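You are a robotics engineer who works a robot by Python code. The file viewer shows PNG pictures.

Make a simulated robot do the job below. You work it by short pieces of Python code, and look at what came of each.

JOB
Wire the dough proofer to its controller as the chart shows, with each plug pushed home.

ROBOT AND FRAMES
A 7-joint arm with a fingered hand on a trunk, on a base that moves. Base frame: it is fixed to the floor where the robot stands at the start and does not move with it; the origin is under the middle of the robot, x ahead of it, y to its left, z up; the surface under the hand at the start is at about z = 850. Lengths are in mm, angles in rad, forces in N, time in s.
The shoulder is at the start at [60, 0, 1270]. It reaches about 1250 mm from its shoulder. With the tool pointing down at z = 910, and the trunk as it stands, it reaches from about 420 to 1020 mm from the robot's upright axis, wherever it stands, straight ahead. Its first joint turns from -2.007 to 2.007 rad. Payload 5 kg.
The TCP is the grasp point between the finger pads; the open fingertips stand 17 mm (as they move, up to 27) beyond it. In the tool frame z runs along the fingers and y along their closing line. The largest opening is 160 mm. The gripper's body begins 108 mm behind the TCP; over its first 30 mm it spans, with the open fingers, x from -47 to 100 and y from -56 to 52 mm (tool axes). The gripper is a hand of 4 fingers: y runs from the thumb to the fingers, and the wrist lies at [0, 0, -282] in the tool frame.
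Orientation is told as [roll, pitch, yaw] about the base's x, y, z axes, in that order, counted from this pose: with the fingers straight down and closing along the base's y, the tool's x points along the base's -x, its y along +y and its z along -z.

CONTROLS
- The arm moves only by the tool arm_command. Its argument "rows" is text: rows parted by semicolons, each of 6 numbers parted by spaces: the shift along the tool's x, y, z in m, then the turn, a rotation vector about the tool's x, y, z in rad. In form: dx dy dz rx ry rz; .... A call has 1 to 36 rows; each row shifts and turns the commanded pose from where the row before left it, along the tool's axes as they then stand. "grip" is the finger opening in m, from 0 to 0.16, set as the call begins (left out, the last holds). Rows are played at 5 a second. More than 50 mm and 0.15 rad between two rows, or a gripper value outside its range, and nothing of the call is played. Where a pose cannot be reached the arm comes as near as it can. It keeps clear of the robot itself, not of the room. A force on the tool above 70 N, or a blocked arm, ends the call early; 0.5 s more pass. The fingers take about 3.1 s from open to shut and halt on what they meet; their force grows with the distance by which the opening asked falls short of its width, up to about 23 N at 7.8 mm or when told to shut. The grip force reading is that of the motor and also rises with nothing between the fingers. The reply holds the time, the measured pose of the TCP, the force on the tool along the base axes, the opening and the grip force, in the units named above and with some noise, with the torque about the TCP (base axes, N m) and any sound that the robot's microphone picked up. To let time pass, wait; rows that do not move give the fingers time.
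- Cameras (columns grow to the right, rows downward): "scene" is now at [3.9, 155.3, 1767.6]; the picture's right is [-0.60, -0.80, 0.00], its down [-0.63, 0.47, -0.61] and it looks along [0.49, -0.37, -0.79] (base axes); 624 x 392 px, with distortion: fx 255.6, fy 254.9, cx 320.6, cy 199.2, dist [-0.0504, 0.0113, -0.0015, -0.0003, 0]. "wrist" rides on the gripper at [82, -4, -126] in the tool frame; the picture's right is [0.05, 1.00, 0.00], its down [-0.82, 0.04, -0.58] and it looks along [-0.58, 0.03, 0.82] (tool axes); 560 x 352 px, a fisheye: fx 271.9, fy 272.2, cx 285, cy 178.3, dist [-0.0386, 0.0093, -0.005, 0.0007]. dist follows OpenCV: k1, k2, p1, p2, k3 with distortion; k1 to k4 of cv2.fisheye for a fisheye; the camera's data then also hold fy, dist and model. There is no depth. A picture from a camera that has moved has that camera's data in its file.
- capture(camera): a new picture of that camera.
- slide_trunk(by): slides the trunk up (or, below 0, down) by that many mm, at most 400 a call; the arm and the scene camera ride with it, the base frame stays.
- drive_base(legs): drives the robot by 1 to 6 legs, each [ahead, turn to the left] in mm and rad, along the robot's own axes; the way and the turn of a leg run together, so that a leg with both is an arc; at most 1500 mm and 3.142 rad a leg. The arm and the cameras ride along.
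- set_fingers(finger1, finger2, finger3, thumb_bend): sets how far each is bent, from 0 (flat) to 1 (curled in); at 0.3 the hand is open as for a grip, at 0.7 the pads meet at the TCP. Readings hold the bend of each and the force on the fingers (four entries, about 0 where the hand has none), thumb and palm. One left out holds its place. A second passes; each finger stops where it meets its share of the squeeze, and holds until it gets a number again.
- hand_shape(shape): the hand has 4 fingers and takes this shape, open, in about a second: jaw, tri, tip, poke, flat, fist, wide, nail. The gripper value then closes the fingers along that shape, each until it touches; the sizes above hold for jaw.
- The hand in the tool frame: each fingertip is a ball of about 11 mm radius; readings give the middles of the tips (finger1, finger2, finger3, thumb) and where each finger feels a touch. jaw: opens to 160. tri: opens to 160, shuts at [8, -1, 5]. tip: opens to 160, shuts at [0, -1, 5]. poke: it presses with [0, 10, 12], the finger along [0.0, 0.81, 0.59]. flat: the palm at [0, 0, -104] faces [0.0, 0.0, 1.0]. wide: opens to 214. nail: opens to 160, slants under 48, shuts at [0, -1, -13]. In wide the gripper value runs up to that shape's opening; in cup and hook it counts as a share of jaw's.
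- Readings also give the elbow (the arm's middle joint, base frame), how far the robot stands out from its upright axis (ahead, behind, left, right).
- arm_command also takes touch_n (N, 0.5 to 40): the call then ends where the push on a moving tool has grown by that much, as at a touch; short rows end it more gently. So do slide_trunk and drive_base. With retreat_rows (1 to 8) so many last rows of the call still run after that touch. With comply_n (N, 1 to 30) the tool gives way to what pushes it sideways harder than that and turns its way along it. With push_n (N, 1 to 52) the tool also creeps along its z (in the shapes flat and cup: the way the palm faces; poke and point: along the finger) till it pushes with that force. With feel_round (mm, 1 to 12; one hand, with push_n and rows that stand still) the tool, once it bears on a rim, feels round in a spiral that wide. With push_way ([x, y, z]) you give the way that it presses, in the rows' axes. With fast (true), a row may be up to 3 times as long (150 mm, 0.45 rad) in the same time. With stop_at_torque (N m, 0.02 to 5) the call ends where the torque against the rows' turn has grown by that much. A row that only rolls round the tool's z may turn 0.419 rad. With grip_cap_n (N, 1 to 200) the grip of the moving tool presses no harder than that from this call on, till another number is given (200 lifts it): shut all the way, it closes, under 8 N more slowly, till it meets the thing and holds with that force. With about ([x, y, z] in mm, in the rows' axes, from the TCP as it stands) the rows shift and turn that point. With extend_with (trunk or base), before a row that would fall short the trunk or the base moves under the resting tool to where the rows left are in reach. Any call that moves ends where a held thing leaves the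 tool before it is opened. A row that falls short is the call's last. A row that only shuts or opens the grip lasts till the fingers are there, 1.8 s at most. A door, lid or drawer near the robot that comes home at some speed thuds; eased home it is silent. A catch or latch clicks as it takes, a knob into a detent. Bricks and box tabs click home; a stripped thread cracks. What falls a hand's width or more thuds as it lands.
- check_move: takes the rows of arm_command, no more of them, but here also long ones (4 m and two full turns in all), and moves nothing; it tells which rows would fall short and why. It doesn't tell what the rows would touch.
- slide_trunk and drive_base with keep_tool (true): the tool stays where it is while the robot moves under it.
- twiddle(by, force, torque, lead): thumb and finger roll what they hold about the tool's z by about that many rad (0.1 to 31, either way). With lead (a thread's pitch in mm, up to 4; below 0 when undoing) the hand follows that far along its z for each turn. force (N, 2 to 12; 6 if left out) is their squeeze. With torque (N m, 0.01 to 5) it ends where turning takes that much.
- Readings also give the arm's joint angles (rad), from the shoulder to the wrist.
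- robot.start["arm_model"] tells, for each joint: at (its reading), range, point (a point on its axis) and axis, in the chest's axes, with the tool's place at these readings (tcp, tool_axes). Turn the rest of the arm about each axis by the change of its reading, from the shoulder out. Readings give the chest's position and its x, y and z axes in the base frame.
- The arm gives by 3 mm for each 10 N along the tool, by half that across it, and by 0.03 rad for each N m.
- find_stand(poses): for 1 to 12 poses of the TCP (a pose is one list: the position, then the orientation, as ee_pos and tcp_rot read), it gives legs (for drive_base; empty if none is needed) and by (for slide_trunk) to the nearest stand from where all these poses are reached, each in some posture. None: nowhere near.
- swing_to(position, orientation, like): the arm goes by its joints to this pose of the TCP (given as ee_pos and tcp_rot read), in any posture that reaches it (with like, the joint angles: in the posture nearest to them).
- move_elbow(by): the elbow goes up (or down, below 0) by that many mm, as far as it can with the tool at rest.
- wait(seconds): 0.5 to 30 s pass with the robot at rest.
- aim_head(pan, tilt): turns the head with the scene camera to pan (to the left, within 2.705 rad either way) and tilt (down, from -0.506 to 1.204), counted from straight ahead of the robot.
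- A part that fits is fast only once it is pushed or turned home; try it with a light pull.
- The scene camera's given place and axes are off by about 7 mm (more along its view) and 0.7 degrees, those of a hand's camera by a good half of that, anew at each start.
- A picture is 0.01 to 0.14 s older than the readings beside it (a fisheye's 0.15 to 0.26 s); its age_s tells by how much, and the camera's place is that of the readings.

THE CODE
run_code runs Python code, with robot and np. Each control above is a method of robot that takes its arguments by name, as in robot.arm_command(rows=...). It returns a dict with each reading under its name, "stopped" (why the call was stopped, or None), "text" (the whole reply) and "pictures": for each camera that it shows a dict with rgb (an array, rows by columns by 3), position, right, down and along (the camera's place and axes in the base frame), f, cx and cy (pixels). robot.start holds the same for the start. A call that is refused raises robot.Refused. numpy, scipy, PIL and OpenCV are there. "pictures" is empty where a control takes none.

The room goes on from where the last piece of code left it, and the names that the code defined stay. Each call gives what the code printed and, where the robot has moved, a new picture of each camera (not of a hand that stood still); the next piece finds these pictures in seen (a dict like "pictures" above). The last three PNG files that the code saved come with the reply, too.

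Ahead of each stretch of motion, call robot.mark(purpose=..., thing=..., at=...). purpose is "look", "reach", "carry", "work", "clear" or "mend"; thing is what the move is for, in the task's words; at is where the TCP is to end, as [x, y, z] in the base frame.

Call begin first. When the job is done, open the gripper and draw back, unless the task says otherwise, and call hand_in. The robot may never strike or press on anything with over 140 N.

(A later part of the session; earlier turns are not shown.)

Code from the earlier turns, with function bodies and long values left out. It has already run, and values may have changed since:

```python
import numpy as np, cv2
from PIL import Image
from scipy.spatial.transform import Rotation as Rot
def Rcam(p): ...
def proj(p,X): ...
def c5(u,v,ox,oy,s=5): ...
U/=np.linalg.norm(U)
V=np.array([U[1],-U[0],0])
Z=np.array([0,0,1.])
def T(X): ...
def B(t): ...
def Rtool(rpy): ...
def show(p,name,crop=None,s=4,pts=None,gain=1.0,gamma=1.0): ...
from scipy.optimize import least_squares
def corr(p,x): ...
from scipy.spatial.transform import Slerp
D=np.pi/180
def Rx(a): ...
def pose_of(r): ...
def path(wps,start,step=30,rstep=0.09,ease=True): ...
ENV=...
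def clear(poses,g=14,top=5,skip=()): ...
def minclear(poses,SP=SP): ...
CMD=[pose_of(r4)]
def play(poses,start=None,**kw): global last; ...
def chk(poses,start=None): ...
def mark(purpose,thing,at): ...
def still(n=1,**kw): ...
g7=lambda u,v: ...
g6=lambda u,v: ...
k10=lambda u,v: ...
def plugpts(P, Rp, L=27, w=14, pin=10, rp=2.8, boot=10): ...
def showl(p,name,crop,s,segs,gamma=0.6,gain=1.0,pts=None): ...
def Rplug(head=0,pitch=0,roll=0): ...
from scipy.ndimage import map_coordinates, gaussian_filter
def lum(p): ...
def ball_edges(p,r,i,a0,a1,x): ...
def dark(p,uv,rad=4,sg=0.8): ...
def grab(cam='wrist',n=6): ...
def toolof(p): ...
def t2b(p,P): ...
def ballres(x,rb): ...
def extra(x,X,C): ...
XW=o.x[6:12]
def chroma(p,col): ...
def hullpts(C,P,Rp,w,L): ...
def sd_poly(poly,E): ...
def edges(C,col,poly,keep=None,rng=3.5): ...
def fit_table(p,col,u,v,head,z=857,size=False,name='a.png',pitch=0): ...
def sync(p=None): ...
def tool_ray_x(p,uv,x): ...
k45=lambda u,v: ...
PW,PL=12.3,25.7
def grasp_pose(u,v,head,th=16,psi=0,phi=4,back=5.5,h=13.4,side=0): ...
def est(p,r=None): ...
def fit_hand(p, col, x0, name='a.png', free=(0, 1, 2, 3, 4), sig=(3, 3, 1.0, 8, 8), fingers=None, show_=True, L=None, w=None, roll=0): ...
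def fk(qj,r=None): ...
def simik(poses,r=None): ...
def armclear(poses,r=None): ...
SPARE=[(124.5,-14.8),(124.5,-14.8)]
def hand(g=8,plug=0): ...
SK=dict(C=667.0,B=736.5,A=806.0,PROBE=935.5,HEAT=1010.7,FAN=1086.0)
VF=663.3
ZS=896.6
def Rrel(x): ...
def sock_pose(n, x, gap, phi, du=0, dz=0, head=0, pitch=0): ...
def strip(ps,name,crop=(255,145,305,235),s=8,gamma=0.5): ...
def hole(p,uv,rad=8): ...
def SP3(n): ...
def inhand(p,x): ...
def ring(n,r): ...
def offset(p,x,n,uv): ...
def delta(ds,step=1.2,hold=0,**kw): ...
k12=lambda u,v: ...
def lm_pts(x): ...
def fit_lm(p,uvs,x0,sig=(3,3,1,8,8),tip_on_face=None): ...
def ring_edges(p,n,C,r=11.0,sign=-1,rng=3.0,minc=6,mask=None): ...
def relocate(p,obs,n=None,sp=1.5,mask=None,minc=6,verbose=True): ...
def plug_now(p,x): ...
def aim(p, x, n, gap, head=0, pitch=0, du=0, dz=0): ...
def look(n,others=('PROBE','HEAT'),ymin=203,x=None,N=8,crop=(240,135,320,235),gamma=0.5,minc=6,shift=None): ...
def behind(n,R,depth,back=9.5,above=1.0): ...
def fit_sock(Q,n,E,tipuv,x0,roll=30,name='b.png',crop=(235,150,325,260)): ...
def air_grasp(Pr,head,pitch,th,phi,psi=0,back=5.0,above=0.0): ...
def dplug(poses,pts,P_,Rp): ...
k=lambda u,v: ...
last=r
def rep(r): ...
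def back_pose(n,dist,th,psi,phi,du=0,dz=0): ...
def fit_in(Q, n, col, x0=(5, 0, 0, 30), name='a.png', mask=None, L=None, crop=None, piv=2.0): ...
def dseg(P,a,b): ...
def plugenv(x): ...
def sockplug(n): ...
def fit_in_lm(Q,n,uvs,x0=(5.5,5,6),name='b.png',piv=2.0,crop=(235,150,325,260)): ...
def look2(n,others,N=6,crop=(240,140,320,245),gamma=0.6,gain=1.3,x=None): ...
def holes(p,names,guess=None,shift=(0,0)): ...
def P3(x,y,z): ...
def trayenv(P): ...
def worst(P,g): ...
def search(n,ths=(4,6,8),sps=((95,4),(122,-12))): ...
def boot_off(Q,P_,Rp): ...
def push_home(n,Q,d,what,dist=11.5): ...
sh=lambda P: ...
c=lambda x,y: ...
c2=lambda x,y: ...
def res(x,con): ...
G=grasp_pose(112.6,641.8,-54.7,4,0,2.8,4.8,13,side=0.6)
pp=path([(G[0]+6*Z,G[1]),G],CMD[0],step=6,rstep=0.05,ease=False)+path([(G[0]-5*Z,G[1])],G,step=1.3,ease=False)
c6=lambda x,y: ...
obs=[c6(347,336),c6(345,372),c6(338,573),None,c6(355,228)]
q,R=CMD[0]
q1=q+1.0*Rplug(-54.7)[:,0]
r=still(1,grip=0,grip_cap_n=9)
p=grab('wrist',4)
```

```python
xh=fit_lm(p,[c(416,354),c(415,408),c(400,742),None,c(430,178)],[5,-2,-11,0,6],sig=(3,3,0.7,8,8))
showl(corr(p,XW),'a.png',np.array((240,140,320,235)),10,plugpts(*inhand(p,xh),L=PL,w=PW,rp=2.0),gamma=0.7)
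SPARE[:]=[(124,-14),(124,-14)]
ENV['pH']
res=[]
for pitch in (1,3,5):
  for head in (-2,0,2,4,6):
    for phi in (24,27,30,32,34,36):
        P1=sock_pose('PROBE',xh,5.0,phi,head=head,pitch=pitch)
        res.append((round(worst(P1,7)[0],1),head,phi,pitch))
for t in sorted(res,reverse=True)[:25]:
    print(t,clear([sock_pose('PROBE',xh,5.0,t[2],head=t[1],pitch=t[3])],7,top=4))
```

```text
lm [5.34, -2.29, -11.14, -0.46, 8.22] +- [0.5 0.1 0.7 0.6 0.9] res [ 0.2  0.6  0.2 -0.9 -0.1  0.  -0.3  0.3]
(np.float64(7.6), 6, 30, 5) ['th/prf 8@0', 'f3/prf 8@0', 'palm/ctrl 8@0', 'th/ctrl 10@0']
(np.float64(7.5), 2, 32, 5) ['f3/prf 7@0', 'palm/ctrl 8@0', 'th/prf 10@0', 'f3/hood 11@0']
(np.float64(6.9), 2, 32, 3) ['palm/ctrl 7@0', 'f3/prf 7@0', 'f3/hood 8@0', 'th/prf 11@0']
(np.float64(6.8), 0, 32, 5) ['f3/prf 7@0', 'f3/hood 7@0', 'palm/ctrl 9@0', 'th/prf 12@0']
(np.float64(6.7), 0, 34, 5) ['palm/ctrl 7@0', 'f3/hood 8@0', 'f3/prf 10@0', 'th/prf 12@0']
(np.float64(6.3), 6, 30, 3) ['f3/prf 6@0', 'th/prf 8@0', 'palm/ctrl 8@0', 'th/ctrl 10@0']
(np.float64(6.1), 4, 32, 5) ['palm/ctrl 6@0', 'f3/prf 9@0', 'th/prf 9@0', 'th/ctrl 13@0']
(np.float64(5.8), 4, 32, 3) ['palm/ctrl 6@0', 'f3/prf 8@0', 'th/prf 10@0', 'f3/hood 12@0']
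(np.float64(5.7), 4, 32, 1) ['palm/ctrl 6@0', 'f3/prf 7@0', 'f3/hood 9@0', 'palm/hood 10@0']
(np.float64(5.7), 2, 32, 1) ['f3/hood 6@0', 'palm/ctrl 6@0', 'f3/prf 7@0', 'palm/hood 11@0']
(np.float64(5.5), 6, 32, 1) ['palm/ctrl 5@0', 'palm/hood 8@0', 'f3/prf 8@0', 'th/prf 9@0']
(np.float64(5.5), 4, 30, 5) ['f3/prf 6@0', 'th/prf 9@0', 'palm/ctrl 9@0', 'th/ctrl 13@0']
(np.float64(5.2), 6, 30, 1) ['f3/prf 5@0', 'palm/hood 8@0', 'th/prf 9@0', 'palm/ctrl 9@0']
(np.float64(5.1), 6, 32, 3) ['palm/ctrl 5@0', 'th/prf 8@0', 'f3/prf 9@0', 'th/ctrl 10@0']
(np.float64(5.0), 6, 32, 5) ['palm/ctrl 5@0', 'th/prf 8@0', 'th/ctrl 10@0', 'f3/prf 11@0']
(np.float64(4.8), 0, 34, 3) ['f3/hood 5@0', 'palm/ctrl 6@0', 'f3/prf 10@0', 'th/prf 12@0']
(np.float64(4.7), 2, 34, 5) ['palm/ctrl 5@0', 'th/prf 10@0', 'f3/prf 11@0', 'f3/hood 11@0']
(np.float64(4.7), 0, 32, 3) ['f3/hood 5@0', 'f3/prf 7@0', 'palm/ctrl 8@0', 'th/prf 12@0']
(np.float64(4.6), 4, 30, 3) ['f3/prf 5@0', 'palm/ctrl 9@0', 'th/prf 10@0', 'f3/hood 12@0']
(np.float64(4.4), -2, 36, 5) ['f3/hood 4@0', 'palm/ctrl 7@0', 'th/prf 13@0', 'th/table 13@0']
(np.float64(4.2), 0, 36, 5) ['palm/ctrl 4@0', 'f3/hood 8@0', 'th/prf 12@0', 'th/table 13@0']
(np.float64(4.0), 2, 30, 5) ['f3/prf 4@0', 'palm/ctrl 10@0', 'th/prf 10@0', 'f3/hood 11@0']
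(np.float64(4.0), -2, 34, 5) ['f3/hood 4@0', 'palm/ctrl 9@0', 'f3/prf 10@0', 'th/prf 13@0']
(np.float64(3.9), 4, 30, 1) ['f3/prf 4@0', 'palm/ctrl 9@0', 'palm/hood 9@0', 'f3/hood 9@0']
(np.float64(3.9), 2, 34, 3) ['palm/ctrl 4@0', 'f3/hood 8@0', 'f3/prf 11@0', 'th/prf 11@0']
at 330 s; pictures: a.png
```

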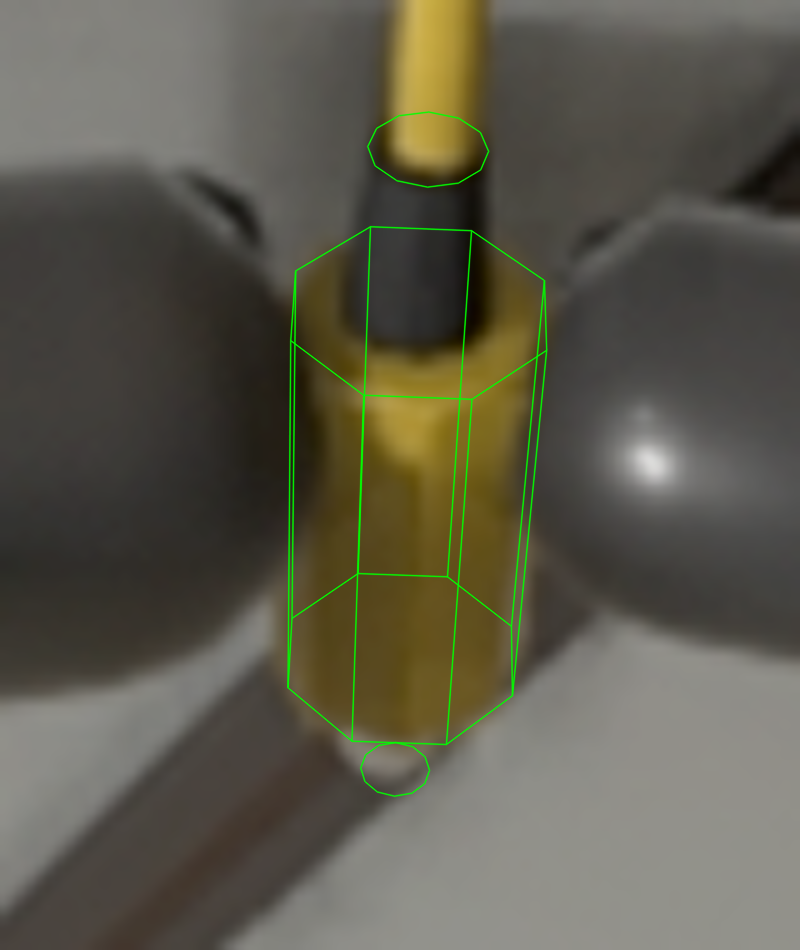

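```python
Pp=sock_pose('PROBE',xh,24,32,head=1.5,pitch=3.5,dz=2)
CMD[0]=toolof(p)
R_=CMD[0][1];sl=Slerp([0,1],Rot.from_matrix(np.array([R_,Pp[1]])))
wps=[(B([160,650,975]),sl(0.08).as_matrix()),(B([320,645,1065]),sl(0.3).as_matrix()),(B([550,625,1085]),sl(0.58).as_matrix()),(B([770,612,1050]),sl(0.85).as_matrix()),(B([895,600,975]),sl(0.98).as_matrix()),(Pp[0]+B([-8,-10,24]),Pp[1]),Pp]
pp=path(wps,CMD[0],step=32)
print(T(Pp[0]),len(pp),clear(pp[3:],7,top=7),armclear(pp));chk(pp)
print(T(np.array(last['ee_pos'])),T(CMD[0][0]),Rot.from_matrix(Rtool(last['tcp_rot'])@CMD[0][1].T).as_rotvec()/D)
```

```text
[942.1 620.8 889.3] 34 ['f3/prf 18@30', 'th/table 19@30', 'palm/ctrl 22@30', 'cam/card 26@24', 'f3/hood 27@30', 'th/prf 30@30', 'palm/prf 34@30'] ([('card', (49, 31)), ('hood', (90, 33)), ('lever', (96, 21))], [0.64, 1.33, 0.53, 1.98, -0.13, -0.35, -1.43], array([ 568.5,  602.5, 1526.4]))
every row is in reach
fingertips at the last pose, as now bent (base frame): [[1041.0, 556.0, 936.0], [1024.0, 472.0, 909.0], [1089.0, 522.0, 946.0], [1011.0, 448.0, 894.0]]
[109.  646.7 880.6] [107.9 647.  880.1] [ 0.  -0.1  0. ]
at 330 s; pictures: scene, wrist
```

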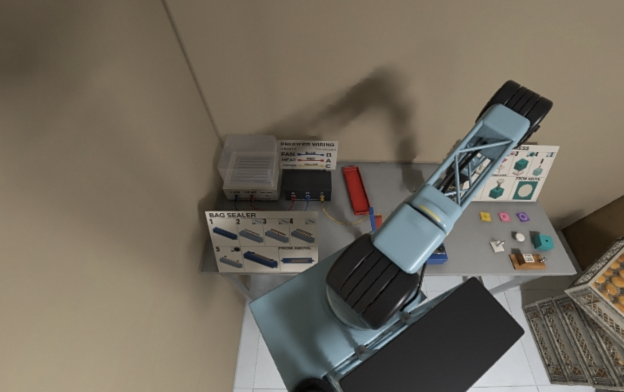

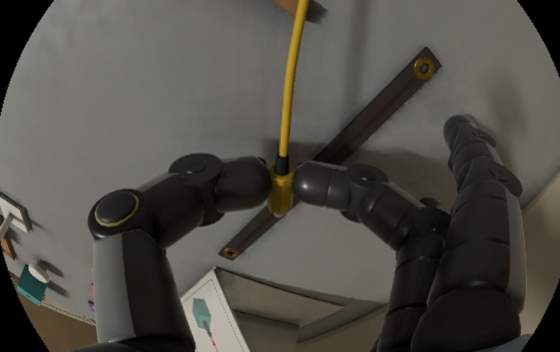

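```python
mark('carry','yellow plug to socket PROBE',T(Pp[0]))
r=robot.set_fingers(finger1=0,finger3=0);print(r['bend'],r['finger forces'])
if max(r['bend'][0],r['bend'][2])>0.08:
    r=robot.set_fingers(finger1=0.01,finger3=0.01);print(r['bend'],r['finger forces'])
r=play(pp);rep(r)
p=grab('wrist',8);show(p,'w.png',(240,140,330,260),9,gamma=0.7)
show(p,'z.png',None,2,gamma=0.6)
```

```text
[0.14, 0.73, 0.14, 0.59] [0.0, 8.1, 0.0, 0.0, 8.0, 0.1]
[0.06, 0.73, 0.03, 0.59] [0.0, 8.2, 0.1, 0.0, 8.0, 0.0]
t 339.5 stop None | T [941.2 617.6 892.2] err [-0.9 -3.2  2.9] [-0.   0.5  0.2] | F [ 1.1 -0.2 -0.9] M [  8.5  -5.3 -30. ] gap 123.2 gf 7.6 [0.1, 7.9, 0.0, 0.0, 7.9, 0.1] {'touch': [None, [0.2, 6.0, -10.6], None, [-0.4, -6.5, -12.0]]}
meanF None bend [0.07, 0.73, 0.02, 0.59] tips [-0.2, 14.1, -12.3] [-0.7, -16.9, -13.8] []
at 340 s; pictures: scene, wrist, w.png, z.png
```

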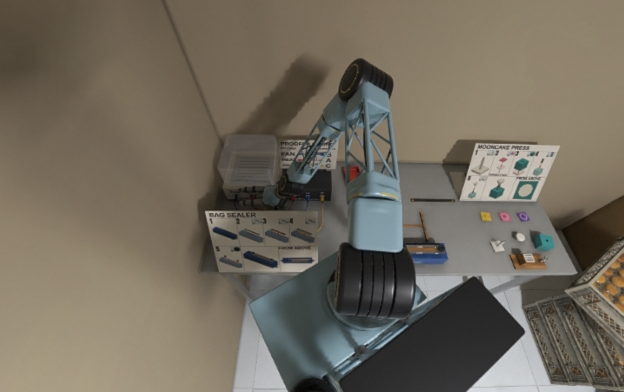

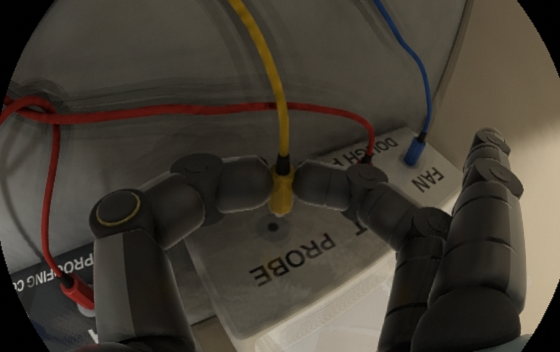

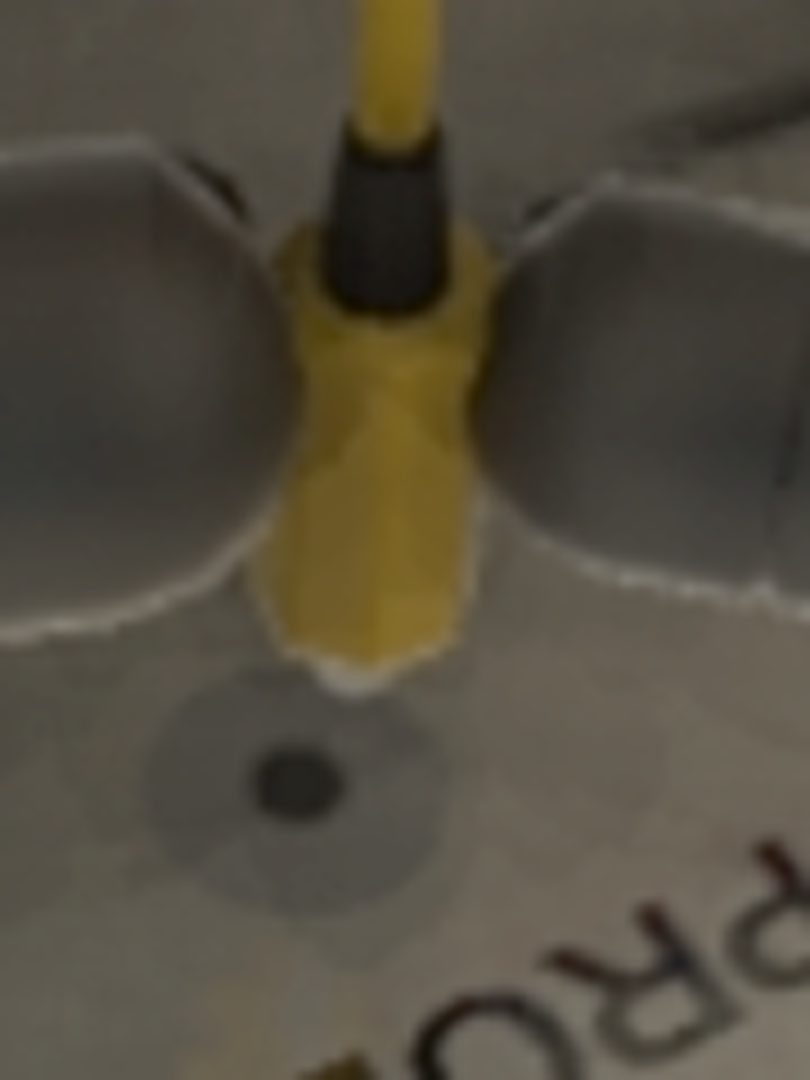

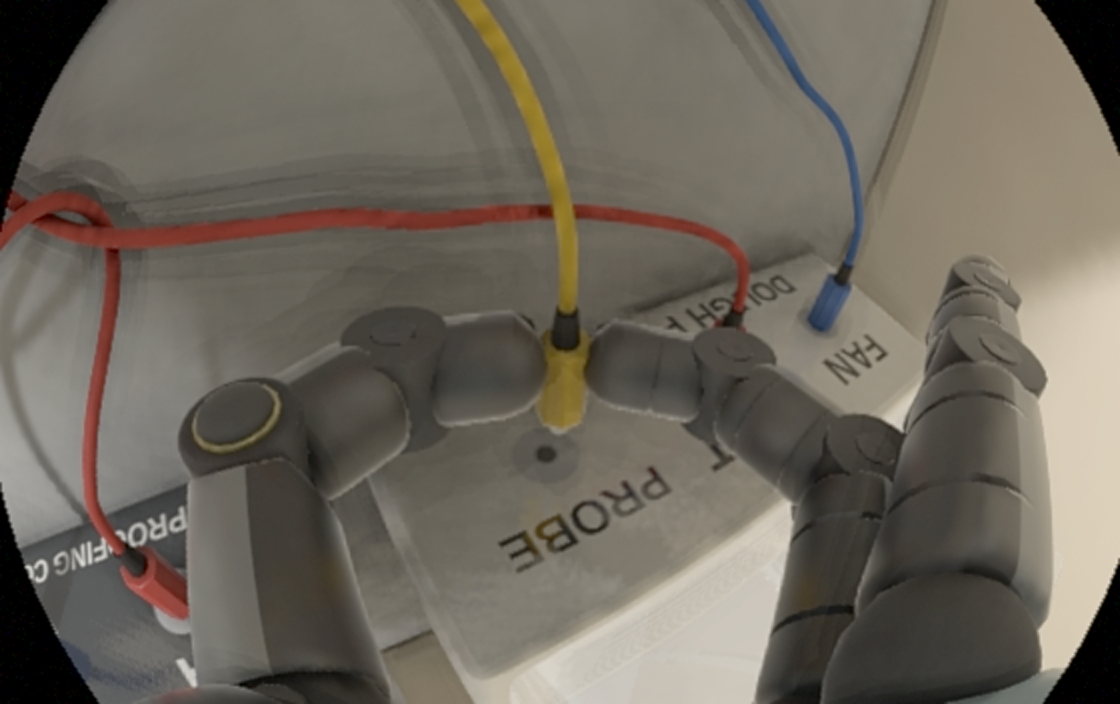

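```python
c9=lambda x,y:c5(x,y,240,140,9)
xh2=fit_lm(p,[c9(384,320),None,c9(364,668),None,c9(390,160)],[5.2,-2,-10.8,0,7],sig=(3,3,0.5,8,8))
ob={k:(v,0.3) for k,v in holes(p,['PROBE']).items()};print(ob,proj(corr(p,XW),SP3('PROBE')))
Q=relocate(p,ob,None,sp=2.0)
tip,Rp=plug_now(Q,xh2);ax=T(Rp[:,0]);print('hole-tip',T(SP3('PROBE')-tip),'axis head %.1f pitch %.1f'%(ax[0]/D,ax[2]/D),'tool',T(toolof(Q)[0]))
showl(corr(Q,XW),'a.png',np.array((240,140,330,260)),9,plugpts(*inhand(Q,xh2),L=PL,w=PW,rp=2.0)+[ring('PROBE',3.2),ring('PROBE',11)],gamma=0.7,gain=1.5)
segs=[]
for n_ in ('FAN','A'):
    segs+=plugpts(B([SK[n_],VF-PL,ZS]),Rplug(0),L=PL,w=PW,rp=2.0)+[ring(n_,11)]
showl(corr(Q,XW),'b.png',np.array((385,120,455,190)),10,segs,gamma=0.7,gain=1.3)
showl(corr(Q,XW),'c.png',np.array((45,260,115,330)),10,segs,gamma=0.6,gain=1.3)
```

```text
lm [5.27, -1.96, -10.79, -0.47, 7.67] +- [0.4 0.1 0.5 0.6 0.9] res [-0.2  0.1  0.  -0.   0.1 -0.1]
{'PROBE': (array([272.4, 226.7]), 0.3)} [273.1 229.4]
reloc [-0.3  0.8  1.6] [-0.1 -0.2 -0.1] res [0.  0.1] ring n 0 mean 0.00 rms 0.00
hole-tip [ 0.  18.2 -5.8] axis head 1.3 pitch 3.9 tool [941.8 616.5 893.1]
at 340 s; pictures: a.png, b.png, c.png
```

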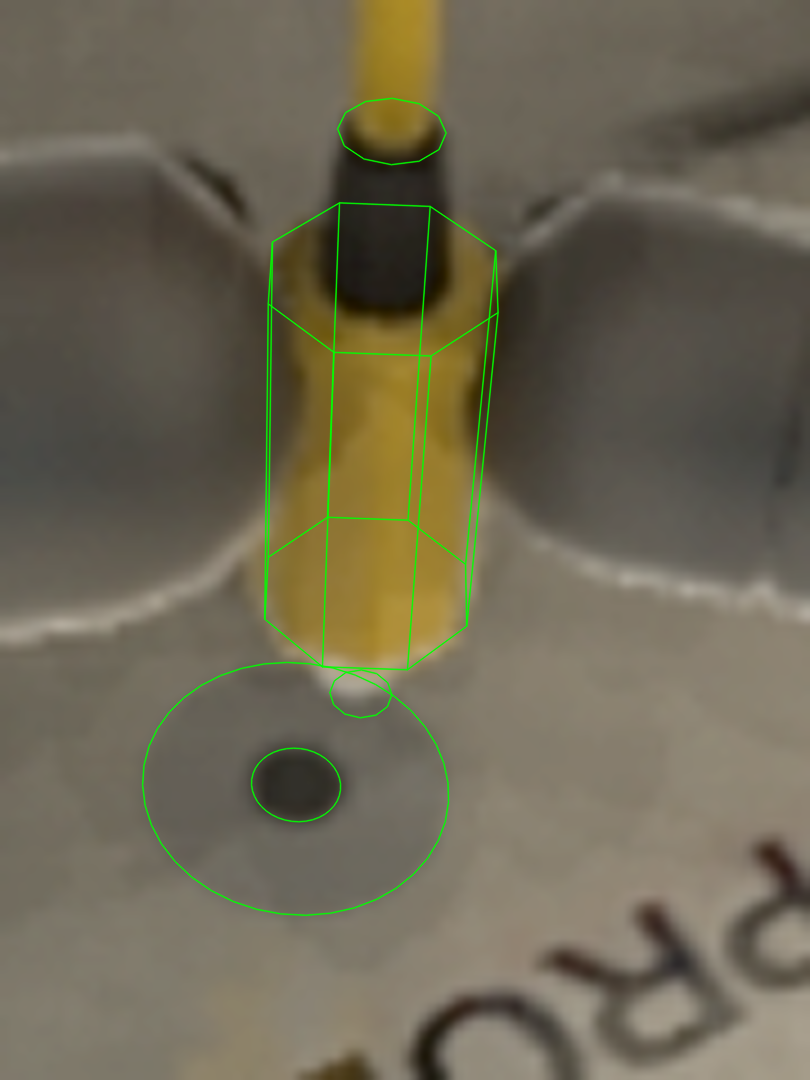

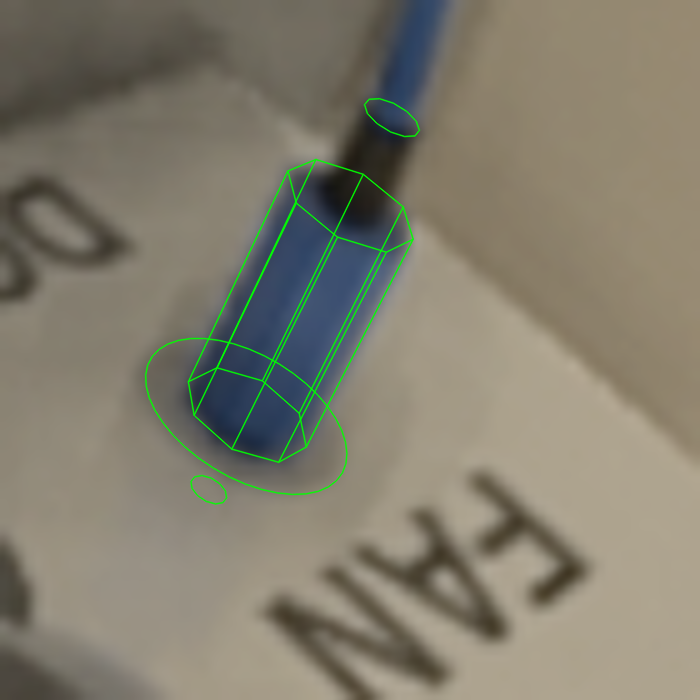

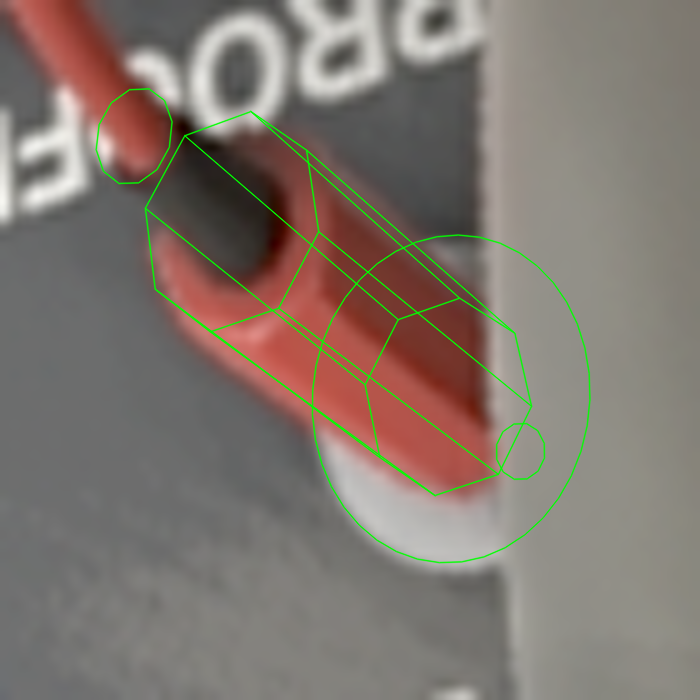

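```python
xh=fit_lm(p,[c9(384,320),None,c9(360,668),None,c9(390,160)],[5.2,-2,-10.8,0,7],sig=(3,3,0.5,8,8))
CMD[0]=toolof(Q)
A_=aim(Q,xh,'PROBE',2.5,1.0,3.5)
print(T(A_[0]-CMD[0][0]),worst(A_,7))
mark('work','yellow plug into socket PROBE',T(A_[0])+[0,7,0])
r=play(path([A_],CMD[0],step=5,rstep=0.03,ease=False)+[A_]);rep(r)
Q=look2('PROBE',['PROBE'],N=8,gain=1.5)
```

```text
lm [5.27, -2.0, -10.79, -0.07, 7.64] +- [0.4 0.1 0.5 0.6 0.9] res [-0.3  0.1  0.1 -0.   0.2 -0.1]
[ 0.3 15.6 -5.6] (np.float64(10.06080470111716), 'f3/prf')
t 340.7 stop None | T [941.8 630.7 885.8] err [-0.3 -1.4 -1.7] [-0.3  0.1  0.1] | F [0.5 0.3 0.3] M [ 20.  -24.5  20. ] gap 123.2 gf 8.1 [0.0, 7.9, 0.1, 0.1, 7.8, 0.0] {'touch': [None, [-0.2, 6.6, -10.2], None, [-0.5, -7.2, -12.3]]}
meanF None bend [0.07, 0.73, 0.02, 0.59] tips [-0.2, 14.1, -12.3] [-0.7, -16.9, -13.8] []
reloc [1.  0.2 1.4] [ 0.1 -0.4  0.2] res [0.1 0.1] ring n 0 mean 0.00 rms 0.00
hole-tip [-0.7  3.5  1. ] axis head 1.0 pitch 3.8 tool [942.7 631.2 886.3]
at 341 s; pictures: scene, wrist, a.png
```

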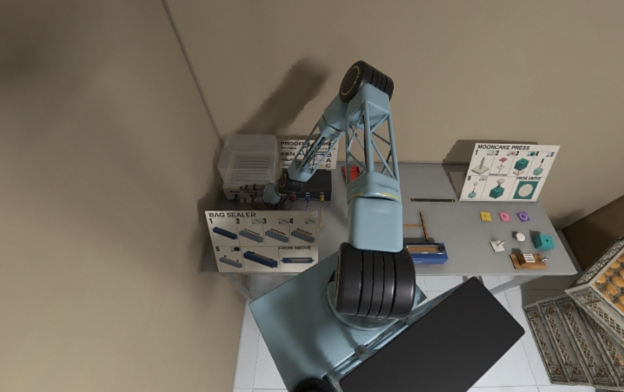

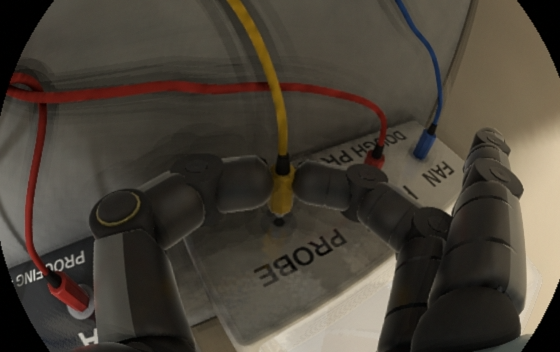

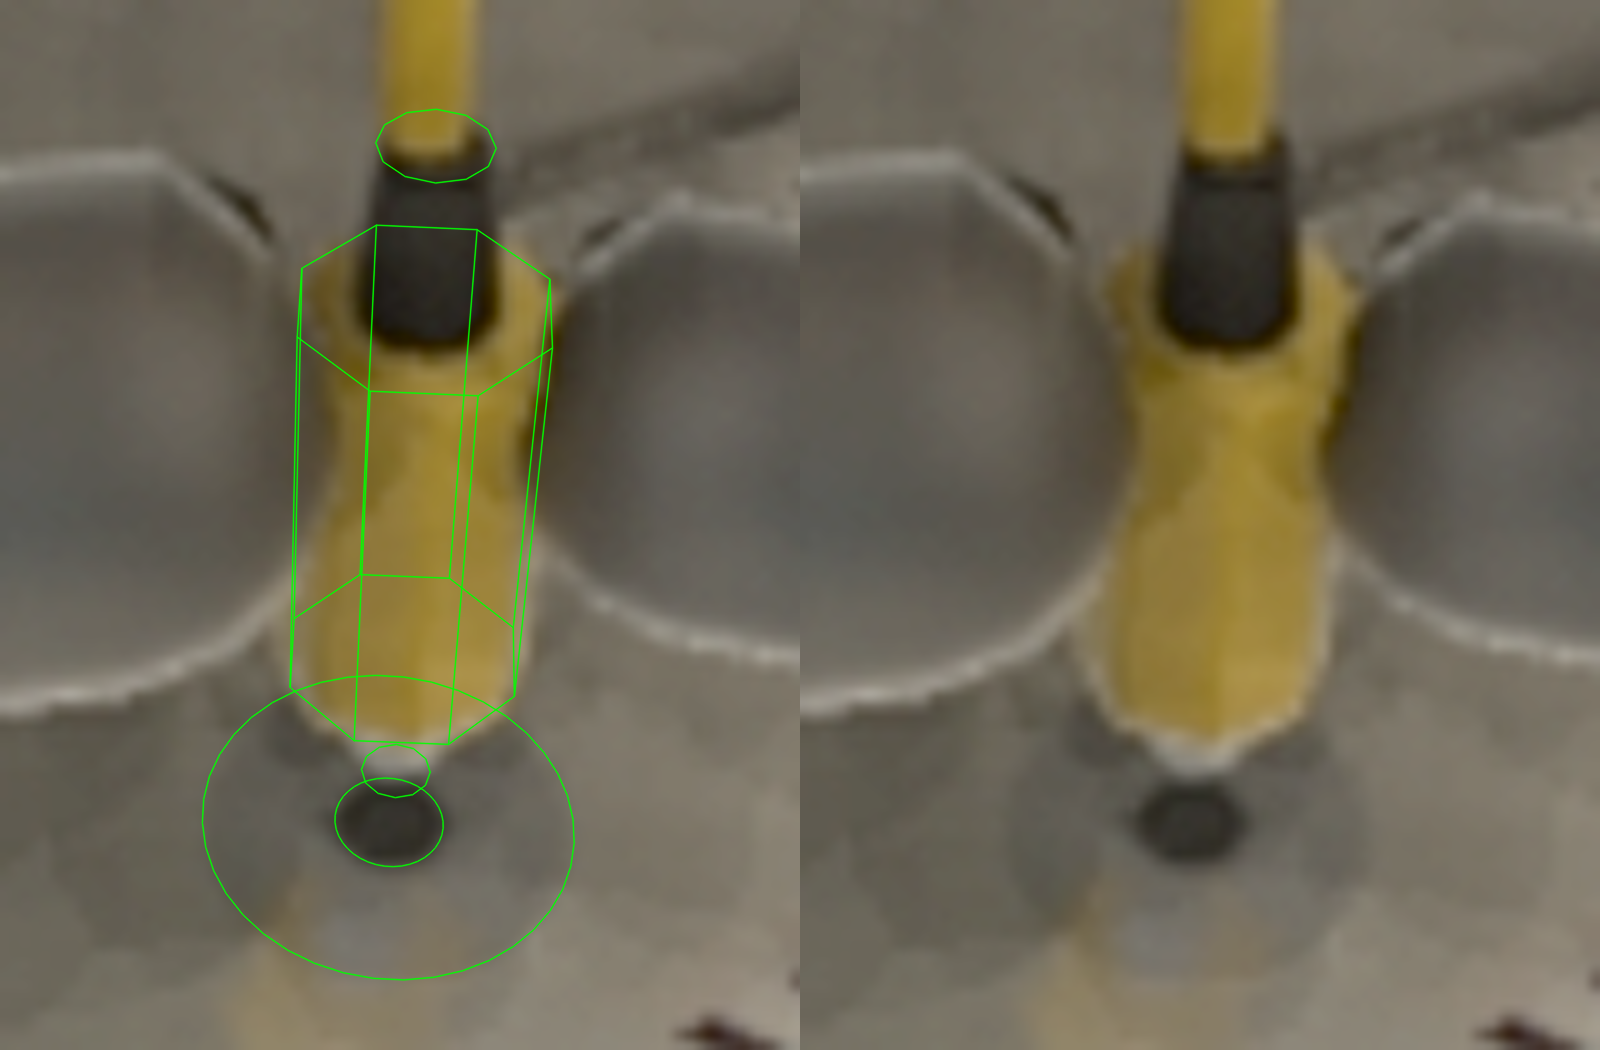

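```python
CMD[0]=toolof(Q)
r=delta([[-0.5,0.8,0.7],[-0.5,4.5,0.7],[-0.5,9.5,0.5]],step=1.5,hold=2,touch_n=5);rep(r)
p=grab('wrist',8);show(p,'w.png',(240,140,320,245),10,gamma=0.6,gain=1.4)
```

```text
t 342.9 stop stopped in row 9: the force on the tool changed by as much as was asked; the commanded pose now lies on the row's line, as far along as the tool got | T [941.6 638.5 887.6] err [-0.6 -2.2  0.8] [ 0.1  0.  -0.1] | F [ 0.5 -1.8  0.7] M [-38.3 -23.1 -50. ] gap 123.1 gf 7.5 [0.1, 8.0, 0.1, 0.0, 7.9, 0.0] {'touch': [None, [0.3, 5.9, -10.2], None, [-0.2, -7.7, -11.9]]}
meanF [-1.1 -6.  -0.1] bend [0.07, 0.73, 0.02, 0.59] tips [-0.2, 14.1, -12.3] [-0.7, -16.9, -13.8] []
at 343 s; pictures: scene, wrist, w.png
```

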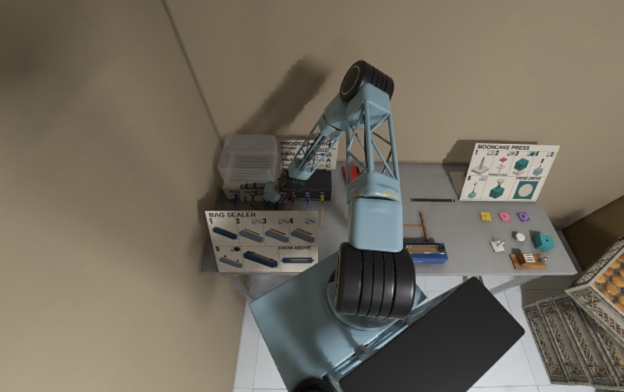

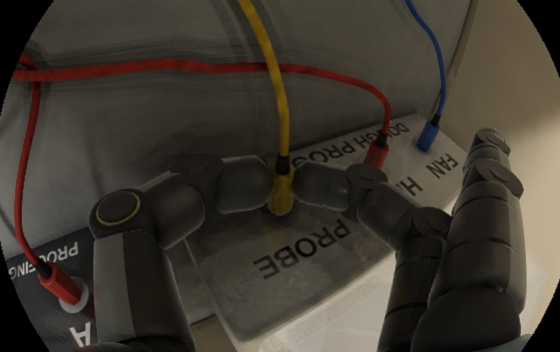

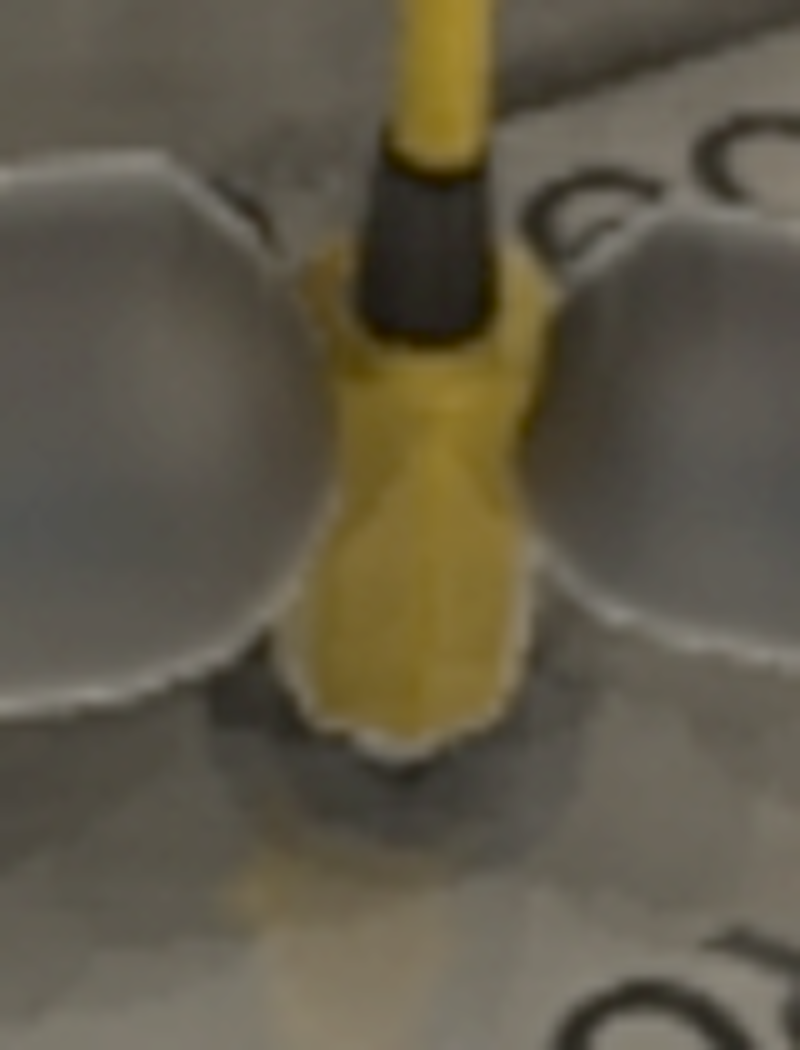

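```python
r=delta([[0,4.0,0]],step=1.2,hold=3,touch_n=8);rep(r)
p=grab('wrist',8);show(p,'w.png',(240,140,320,245),10,gamma=0.6,gain=1.4)
print(T(toolof(p)[0]))
SPARE[:]=[(95,4),(95,4)]
res=[]
for th in (8,10,12,15):
  for psi in (4,6,8,10,12):
    for phi in (20,23,26,28,30):
        res.append((round(min(worst(back_pose('PROBE',29.5,th,psi,phi),3)[0],worst(back_pose('PROBE',41,th,psi,phi,dz=-3),16)[0]),1),th,psi,phi))
for t in sorted(res,reverse=True)[:12]:
    print(t,clear([back_pose('PROBE',29.5,*t[1:])],3,top=5))
```

```text
t 344.4 stop None | T [942.8 640.  886.3] err [ 1.2 -2.5 -1.3] [-0.1 -0.1  0.2] | F [-0.3 -8.6 -0.1] M [-69.  -15.5 -60. ] gap 123.1 gf 8.3 [0.0, 8.2, 0.0, 0.1, 8.1, 0.0] {'touch': [None, [-0.3, 5.3, -10.0], None, [0.2, -7.4, -12.0]]}
meanF [-0.6 -6.9  0.1] bend [0.07, 0.73, 0.02, 0.59] tips [-0.2, 14.1, -12.3] [-0.7, -16.9, -13.8] []
[943.7 639.3 886.2]
(np.float64(7.3), 8, 12, 30) ['f3/prf 7@0', 'th/prf 8@0', 'palm/ctrl 9@0', 'th/ctrl 10@0', 'palm/hood 17@0']
(np.float64(7.3), 8, 12, 28) ['f3/prf 7@0', 'th/prf 8@0', 'th/ctrl 10@0', 'palm/ctrl 12@0', 'palm/hood 17@0']
(np.float64(7.3), 8, 12, 26) ['f3/prf 7@0', 'th/prf 8@0', 'th/ctrl 10@0', 'palm/hood 15@0', 'palm/ctrl 16@0']
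(np.float64(7.3), 8, 12, 23) ['f3/prf 7@0', 'th/prf 8@0', 'th/ctrl 11@0', 'palm/hood 13@0', 'f3/pH 19@0']
(np.float64(7.3), 8, 12, 20) ['f3/prf 7@0', 'th/prf 8@0', 'th/ctrl 11@0', 'palm/hood 12@0', 'f3/pH 16@0']
(np.float64(6.9), 10, 12, 30) ['f3/prf 7@0', 'th/prf 9@0', 'palm/ctrl 10@0', 'th/ctrl 11@0', 'th/table 19@0']
(np.float64(6.9), 10, 12, 28) ['f3/prf 7@0', 'th/prf 9@0', 'th/ctrl 11@0', 'palm/ctrl 13@0', 'th/table 20@0']
(np.float64(6.9), 10, 12, 26) ['f3/prf 7@0', 'th/prf 9@0', 'th/ctrl 11@0', 'palm/ctrl 16@0', 'palm/hood 19@0']
(np.float64(6.9), 10, 12, 23) ['f3/prf 7@0', 'th/prf 9@0', 'th/ctrl 12@0', 'palm/hood 17@0', 'f1/pH 19@0']
(np.float64(6.9), 10, 12, 20) ['f3/prf 7@0', 'th/prf 9@0', 'th/ctrl 12@0', 'palm/hood 16@0', 'f1/pH 16@0']
(np.float64(6.5), 12, 12, 30) ['f3/prf 7@0', 'th/prf 9@0', 'palm/ctrl 12@0', 'th/ctrl 13@0', 'th/table 19@0']
(np.float64(6.5), 12, 12, 28) ['f3/prf 7@0', 'th/prf 9@0', 'th/ctrl 13@0', 'palm/ctrl 14@0', 'th/table 20@0']
at 344 s; pictures: scene, wrist, w.png
```

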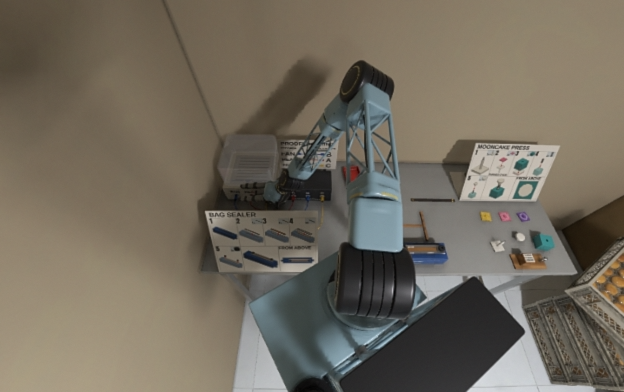

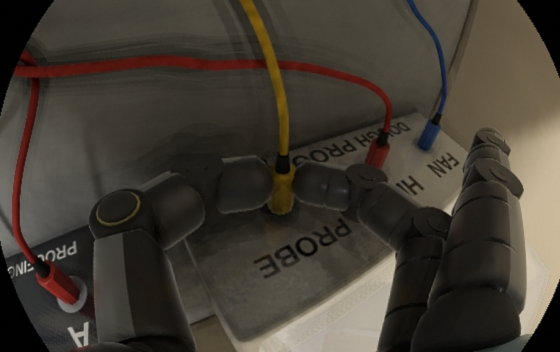

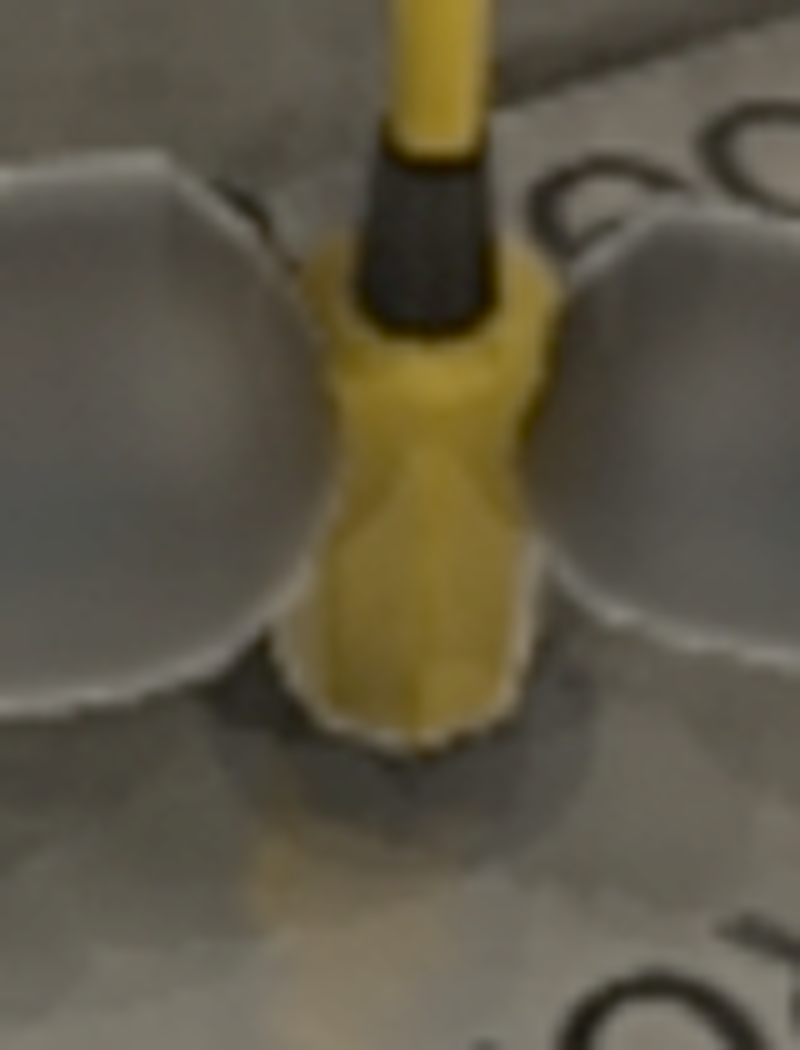

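```python
Bp=back_pose('PROBE',41,11,10.5,27,du=-1,dz=-2.5)
print(worst(back_pose('PROBE',29,11,10.5,27),3))
mark('reach','rear of the yellow plug in PROBE',T(Bp[0]))
r=delta([[0,-2.2,0]],step=1.2);rep(r)
r=still(3,grip=0.016);rep(r)
p=grab('wrist',6);show(p,'w.png',(235,140,325,250),9,gamma=0.6,gain=1.4)
```

```text
(np.float64(3.568164733251251), 'f3/prf')
t 345.1 stop None | T [942.7 639.7 886.3] err [ 1.1 -0.6 -1.3] [ 0.  0. -0.] | F [-0.5 -4.  -0.4] M [-69.  -15.5 -40. ] gap 123.1 gf 7.9 [0.1, 8.2, 0.1, 0.1, 8.0, 0.0] {'touch': [None, [-0.2, 6.4, -10.4], None, [-0.1, -7.3, -12.2]]}
meanF None bend [0.07, 0.73, 0.02, 0.59] tips [-0.2, 14.1, -12.3] [-0.7, -16.9, -13.8] []
t 346.9 stop None | T [942.5 641.8 885.8] err [ 0.9  1.5 -1.8] [ 0.  0. -0.] | F [ 0.2 -0.   0.5] M [ 22.2  -2.2 -20. ] gap 14.9 gf 0.0 [0.0, 0.0, 0.0, 0.1, 0.0, 0.0] {}
meanF [-0.1 -0.9  0.1] bend [0.03, 0.71, 0.01, 0.57] tips [0.1, 17.8, -10.9] [-0.2, -20.8, -12.9] []
at 347 s; pictures: scene, wrist, w.png
```

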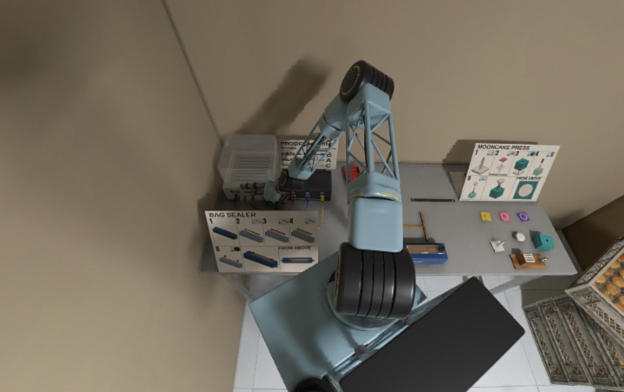

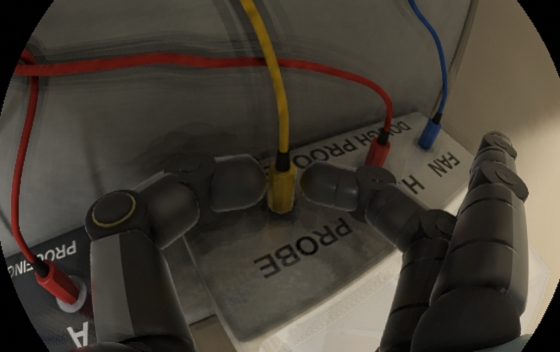

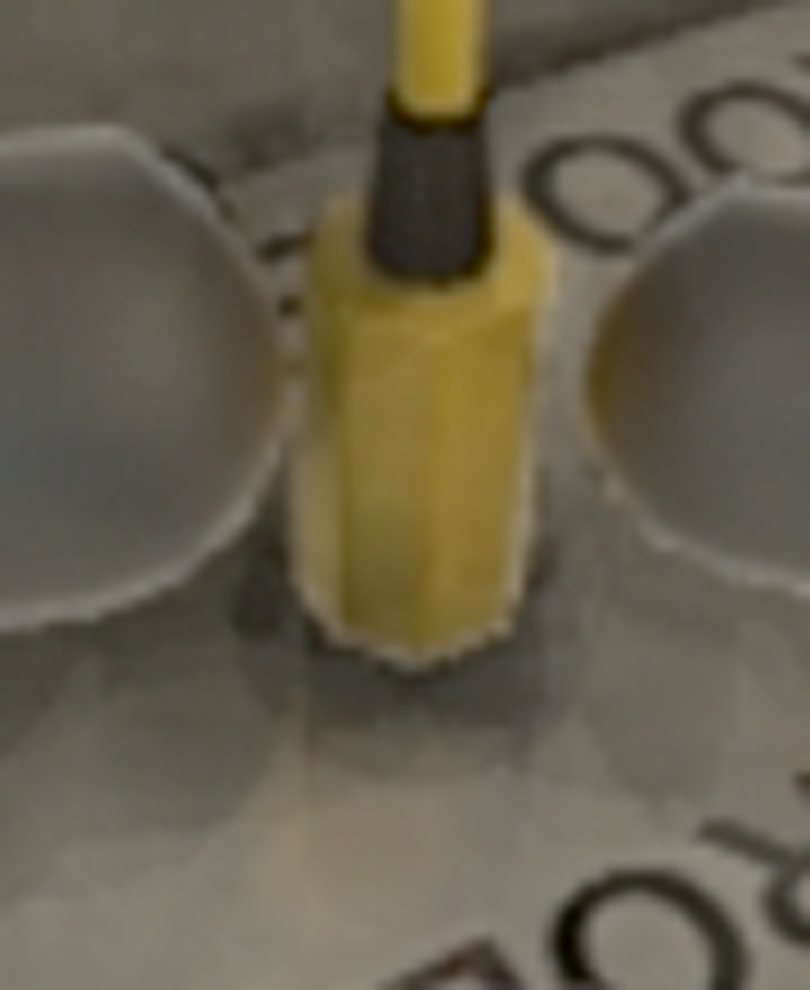

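```python
Qref=Q
def face_img(C,u0,u1,z0,z1,res=0.5):
    uu,zz=np.meshgrid(np.arange(u0,u1,res),np.arange(z1,z0,-res));P=np.outer(uu.ravel(),U)+VF*V+np.outer(zz.ravel(),Z)
    q=proj(C,P);L=lum(C);I=map_coordinates(L,[q[:,1],q[:,0]],order=1).reshape(uu.shape)
    I=gaussian_filter(I,1.2);I=I/gaussian_filter(I,8)-1;return I/I.std()
REG=[(908,950,911,932),(1068,1104,911,932)]
def reloc_text(p,ref,regs=REG,sp=2.0):
    R0_=[face_img(corr(ref,XW),*g) for g in regs]
    def mk(x):
        q=dict(p);q['position']=p['position']+x[:3];R=Rot.from_rotvec(x[3:]).as_matrix()@Rcam(p);q['right'],q['down'],q['along']=R.T;return q
    def res(x):
        C=corr(mk(x),XW);return np.concatenate([(face_img(C,*g)-a).ravel()*0.15 for g,a in zip(regs,R0_)]+[x[:3]/sp,x[3:]/0.002])
    best=None
    for x0 in ([0,0,0],[1,0,1.5],[-1,0,1]):
        o=least_squares(res,np.r_[x0,0,0,0.],x_scale=[1,1,1,.002,.002,.002],diff_step=None,method='lm')
        if best is None or o.cost<best.cost: best=o
    C=corr(mk(best.x),XW)
    print('reloc',T(best.x[:3]),best.x[3:]*1000,'ncc',[round(float((face_img(C,*g)*a).mean()),2) for g,a in zip(regs,R0_)])
    im=np.vstack([np.hstack(R0_),np.hstack([face_img(C,*g) for g in regs])]);Image.fromarray(np.clip(128+40*im,0,255).astype(np.uint8)[:,::-1]).resize((im.shape[1]*5,im.shape[0]*5)).save('c.png')
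    return mk(best.x)
Q=reloc_text(p,Qref);print(T(toolof(Q)[0]),T(CMD[0][0]),T(Bp[0]))
```

```text
reloc [-0.5  1.4  1. ] [-0.4  0.  -0.1] ncc [0.94, 0.99]
[942.5 642.  886.6] [941.6 640.3 887.6] [942.6 624.3 883.9]
at 347 s; pictures: c.png
```

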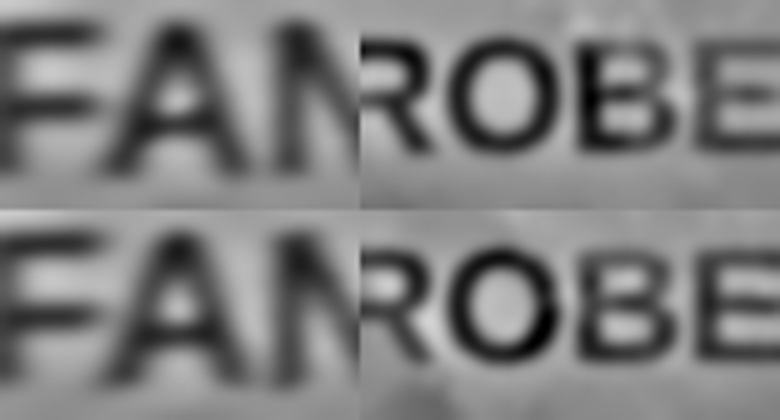

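```python
CMD[0]=toolof(Q)
Bp=back_pose('PROBE',41,11,10.5,27,du=-0.3,dz=-2.8)
pp=path([Bp],CMD[0],step=4,rstep=0.05)
SPARE[:]=[(124,-14),(124,-14)];print(clear(pp,16,top=4))
r=play(pp+[Bp]);rep(r)
p=grab('wrist',8);show(p,'w.png',(235,150,325,260),10,gamma=0.6,gain=1.4)
Q=reloc_text(p,Qref)
```

```text
['palm/ctrl 6@0', 'f3/prf 6@0', 'f3/hood 8@0', 'th/prf 10@0']
t 349.0 stop None | T [941.9 622.5 883.8] err [-1.4 -1.8  0.2] [0.1 0.2 0. ] | F [-0.3  0.6  0.2] M [ 23.1 -38.3 -10. ] gap 14.9 gf 0.0 [0.1, 0.0, 0.0, 0.0, 0.0, 0.0] {}
meanF None bend [0.04, 0.71, 0.01, 0.57] tips [0.1, 17.8, -10.9] [-0.2, -20.8, -12.9] []
reloc [0.1 1.4 1.6] [-1.   0.3  0. ] ncc [0.97, 0.63]
at 349 s; pictures: scene, wrist, w.png, c.png
```

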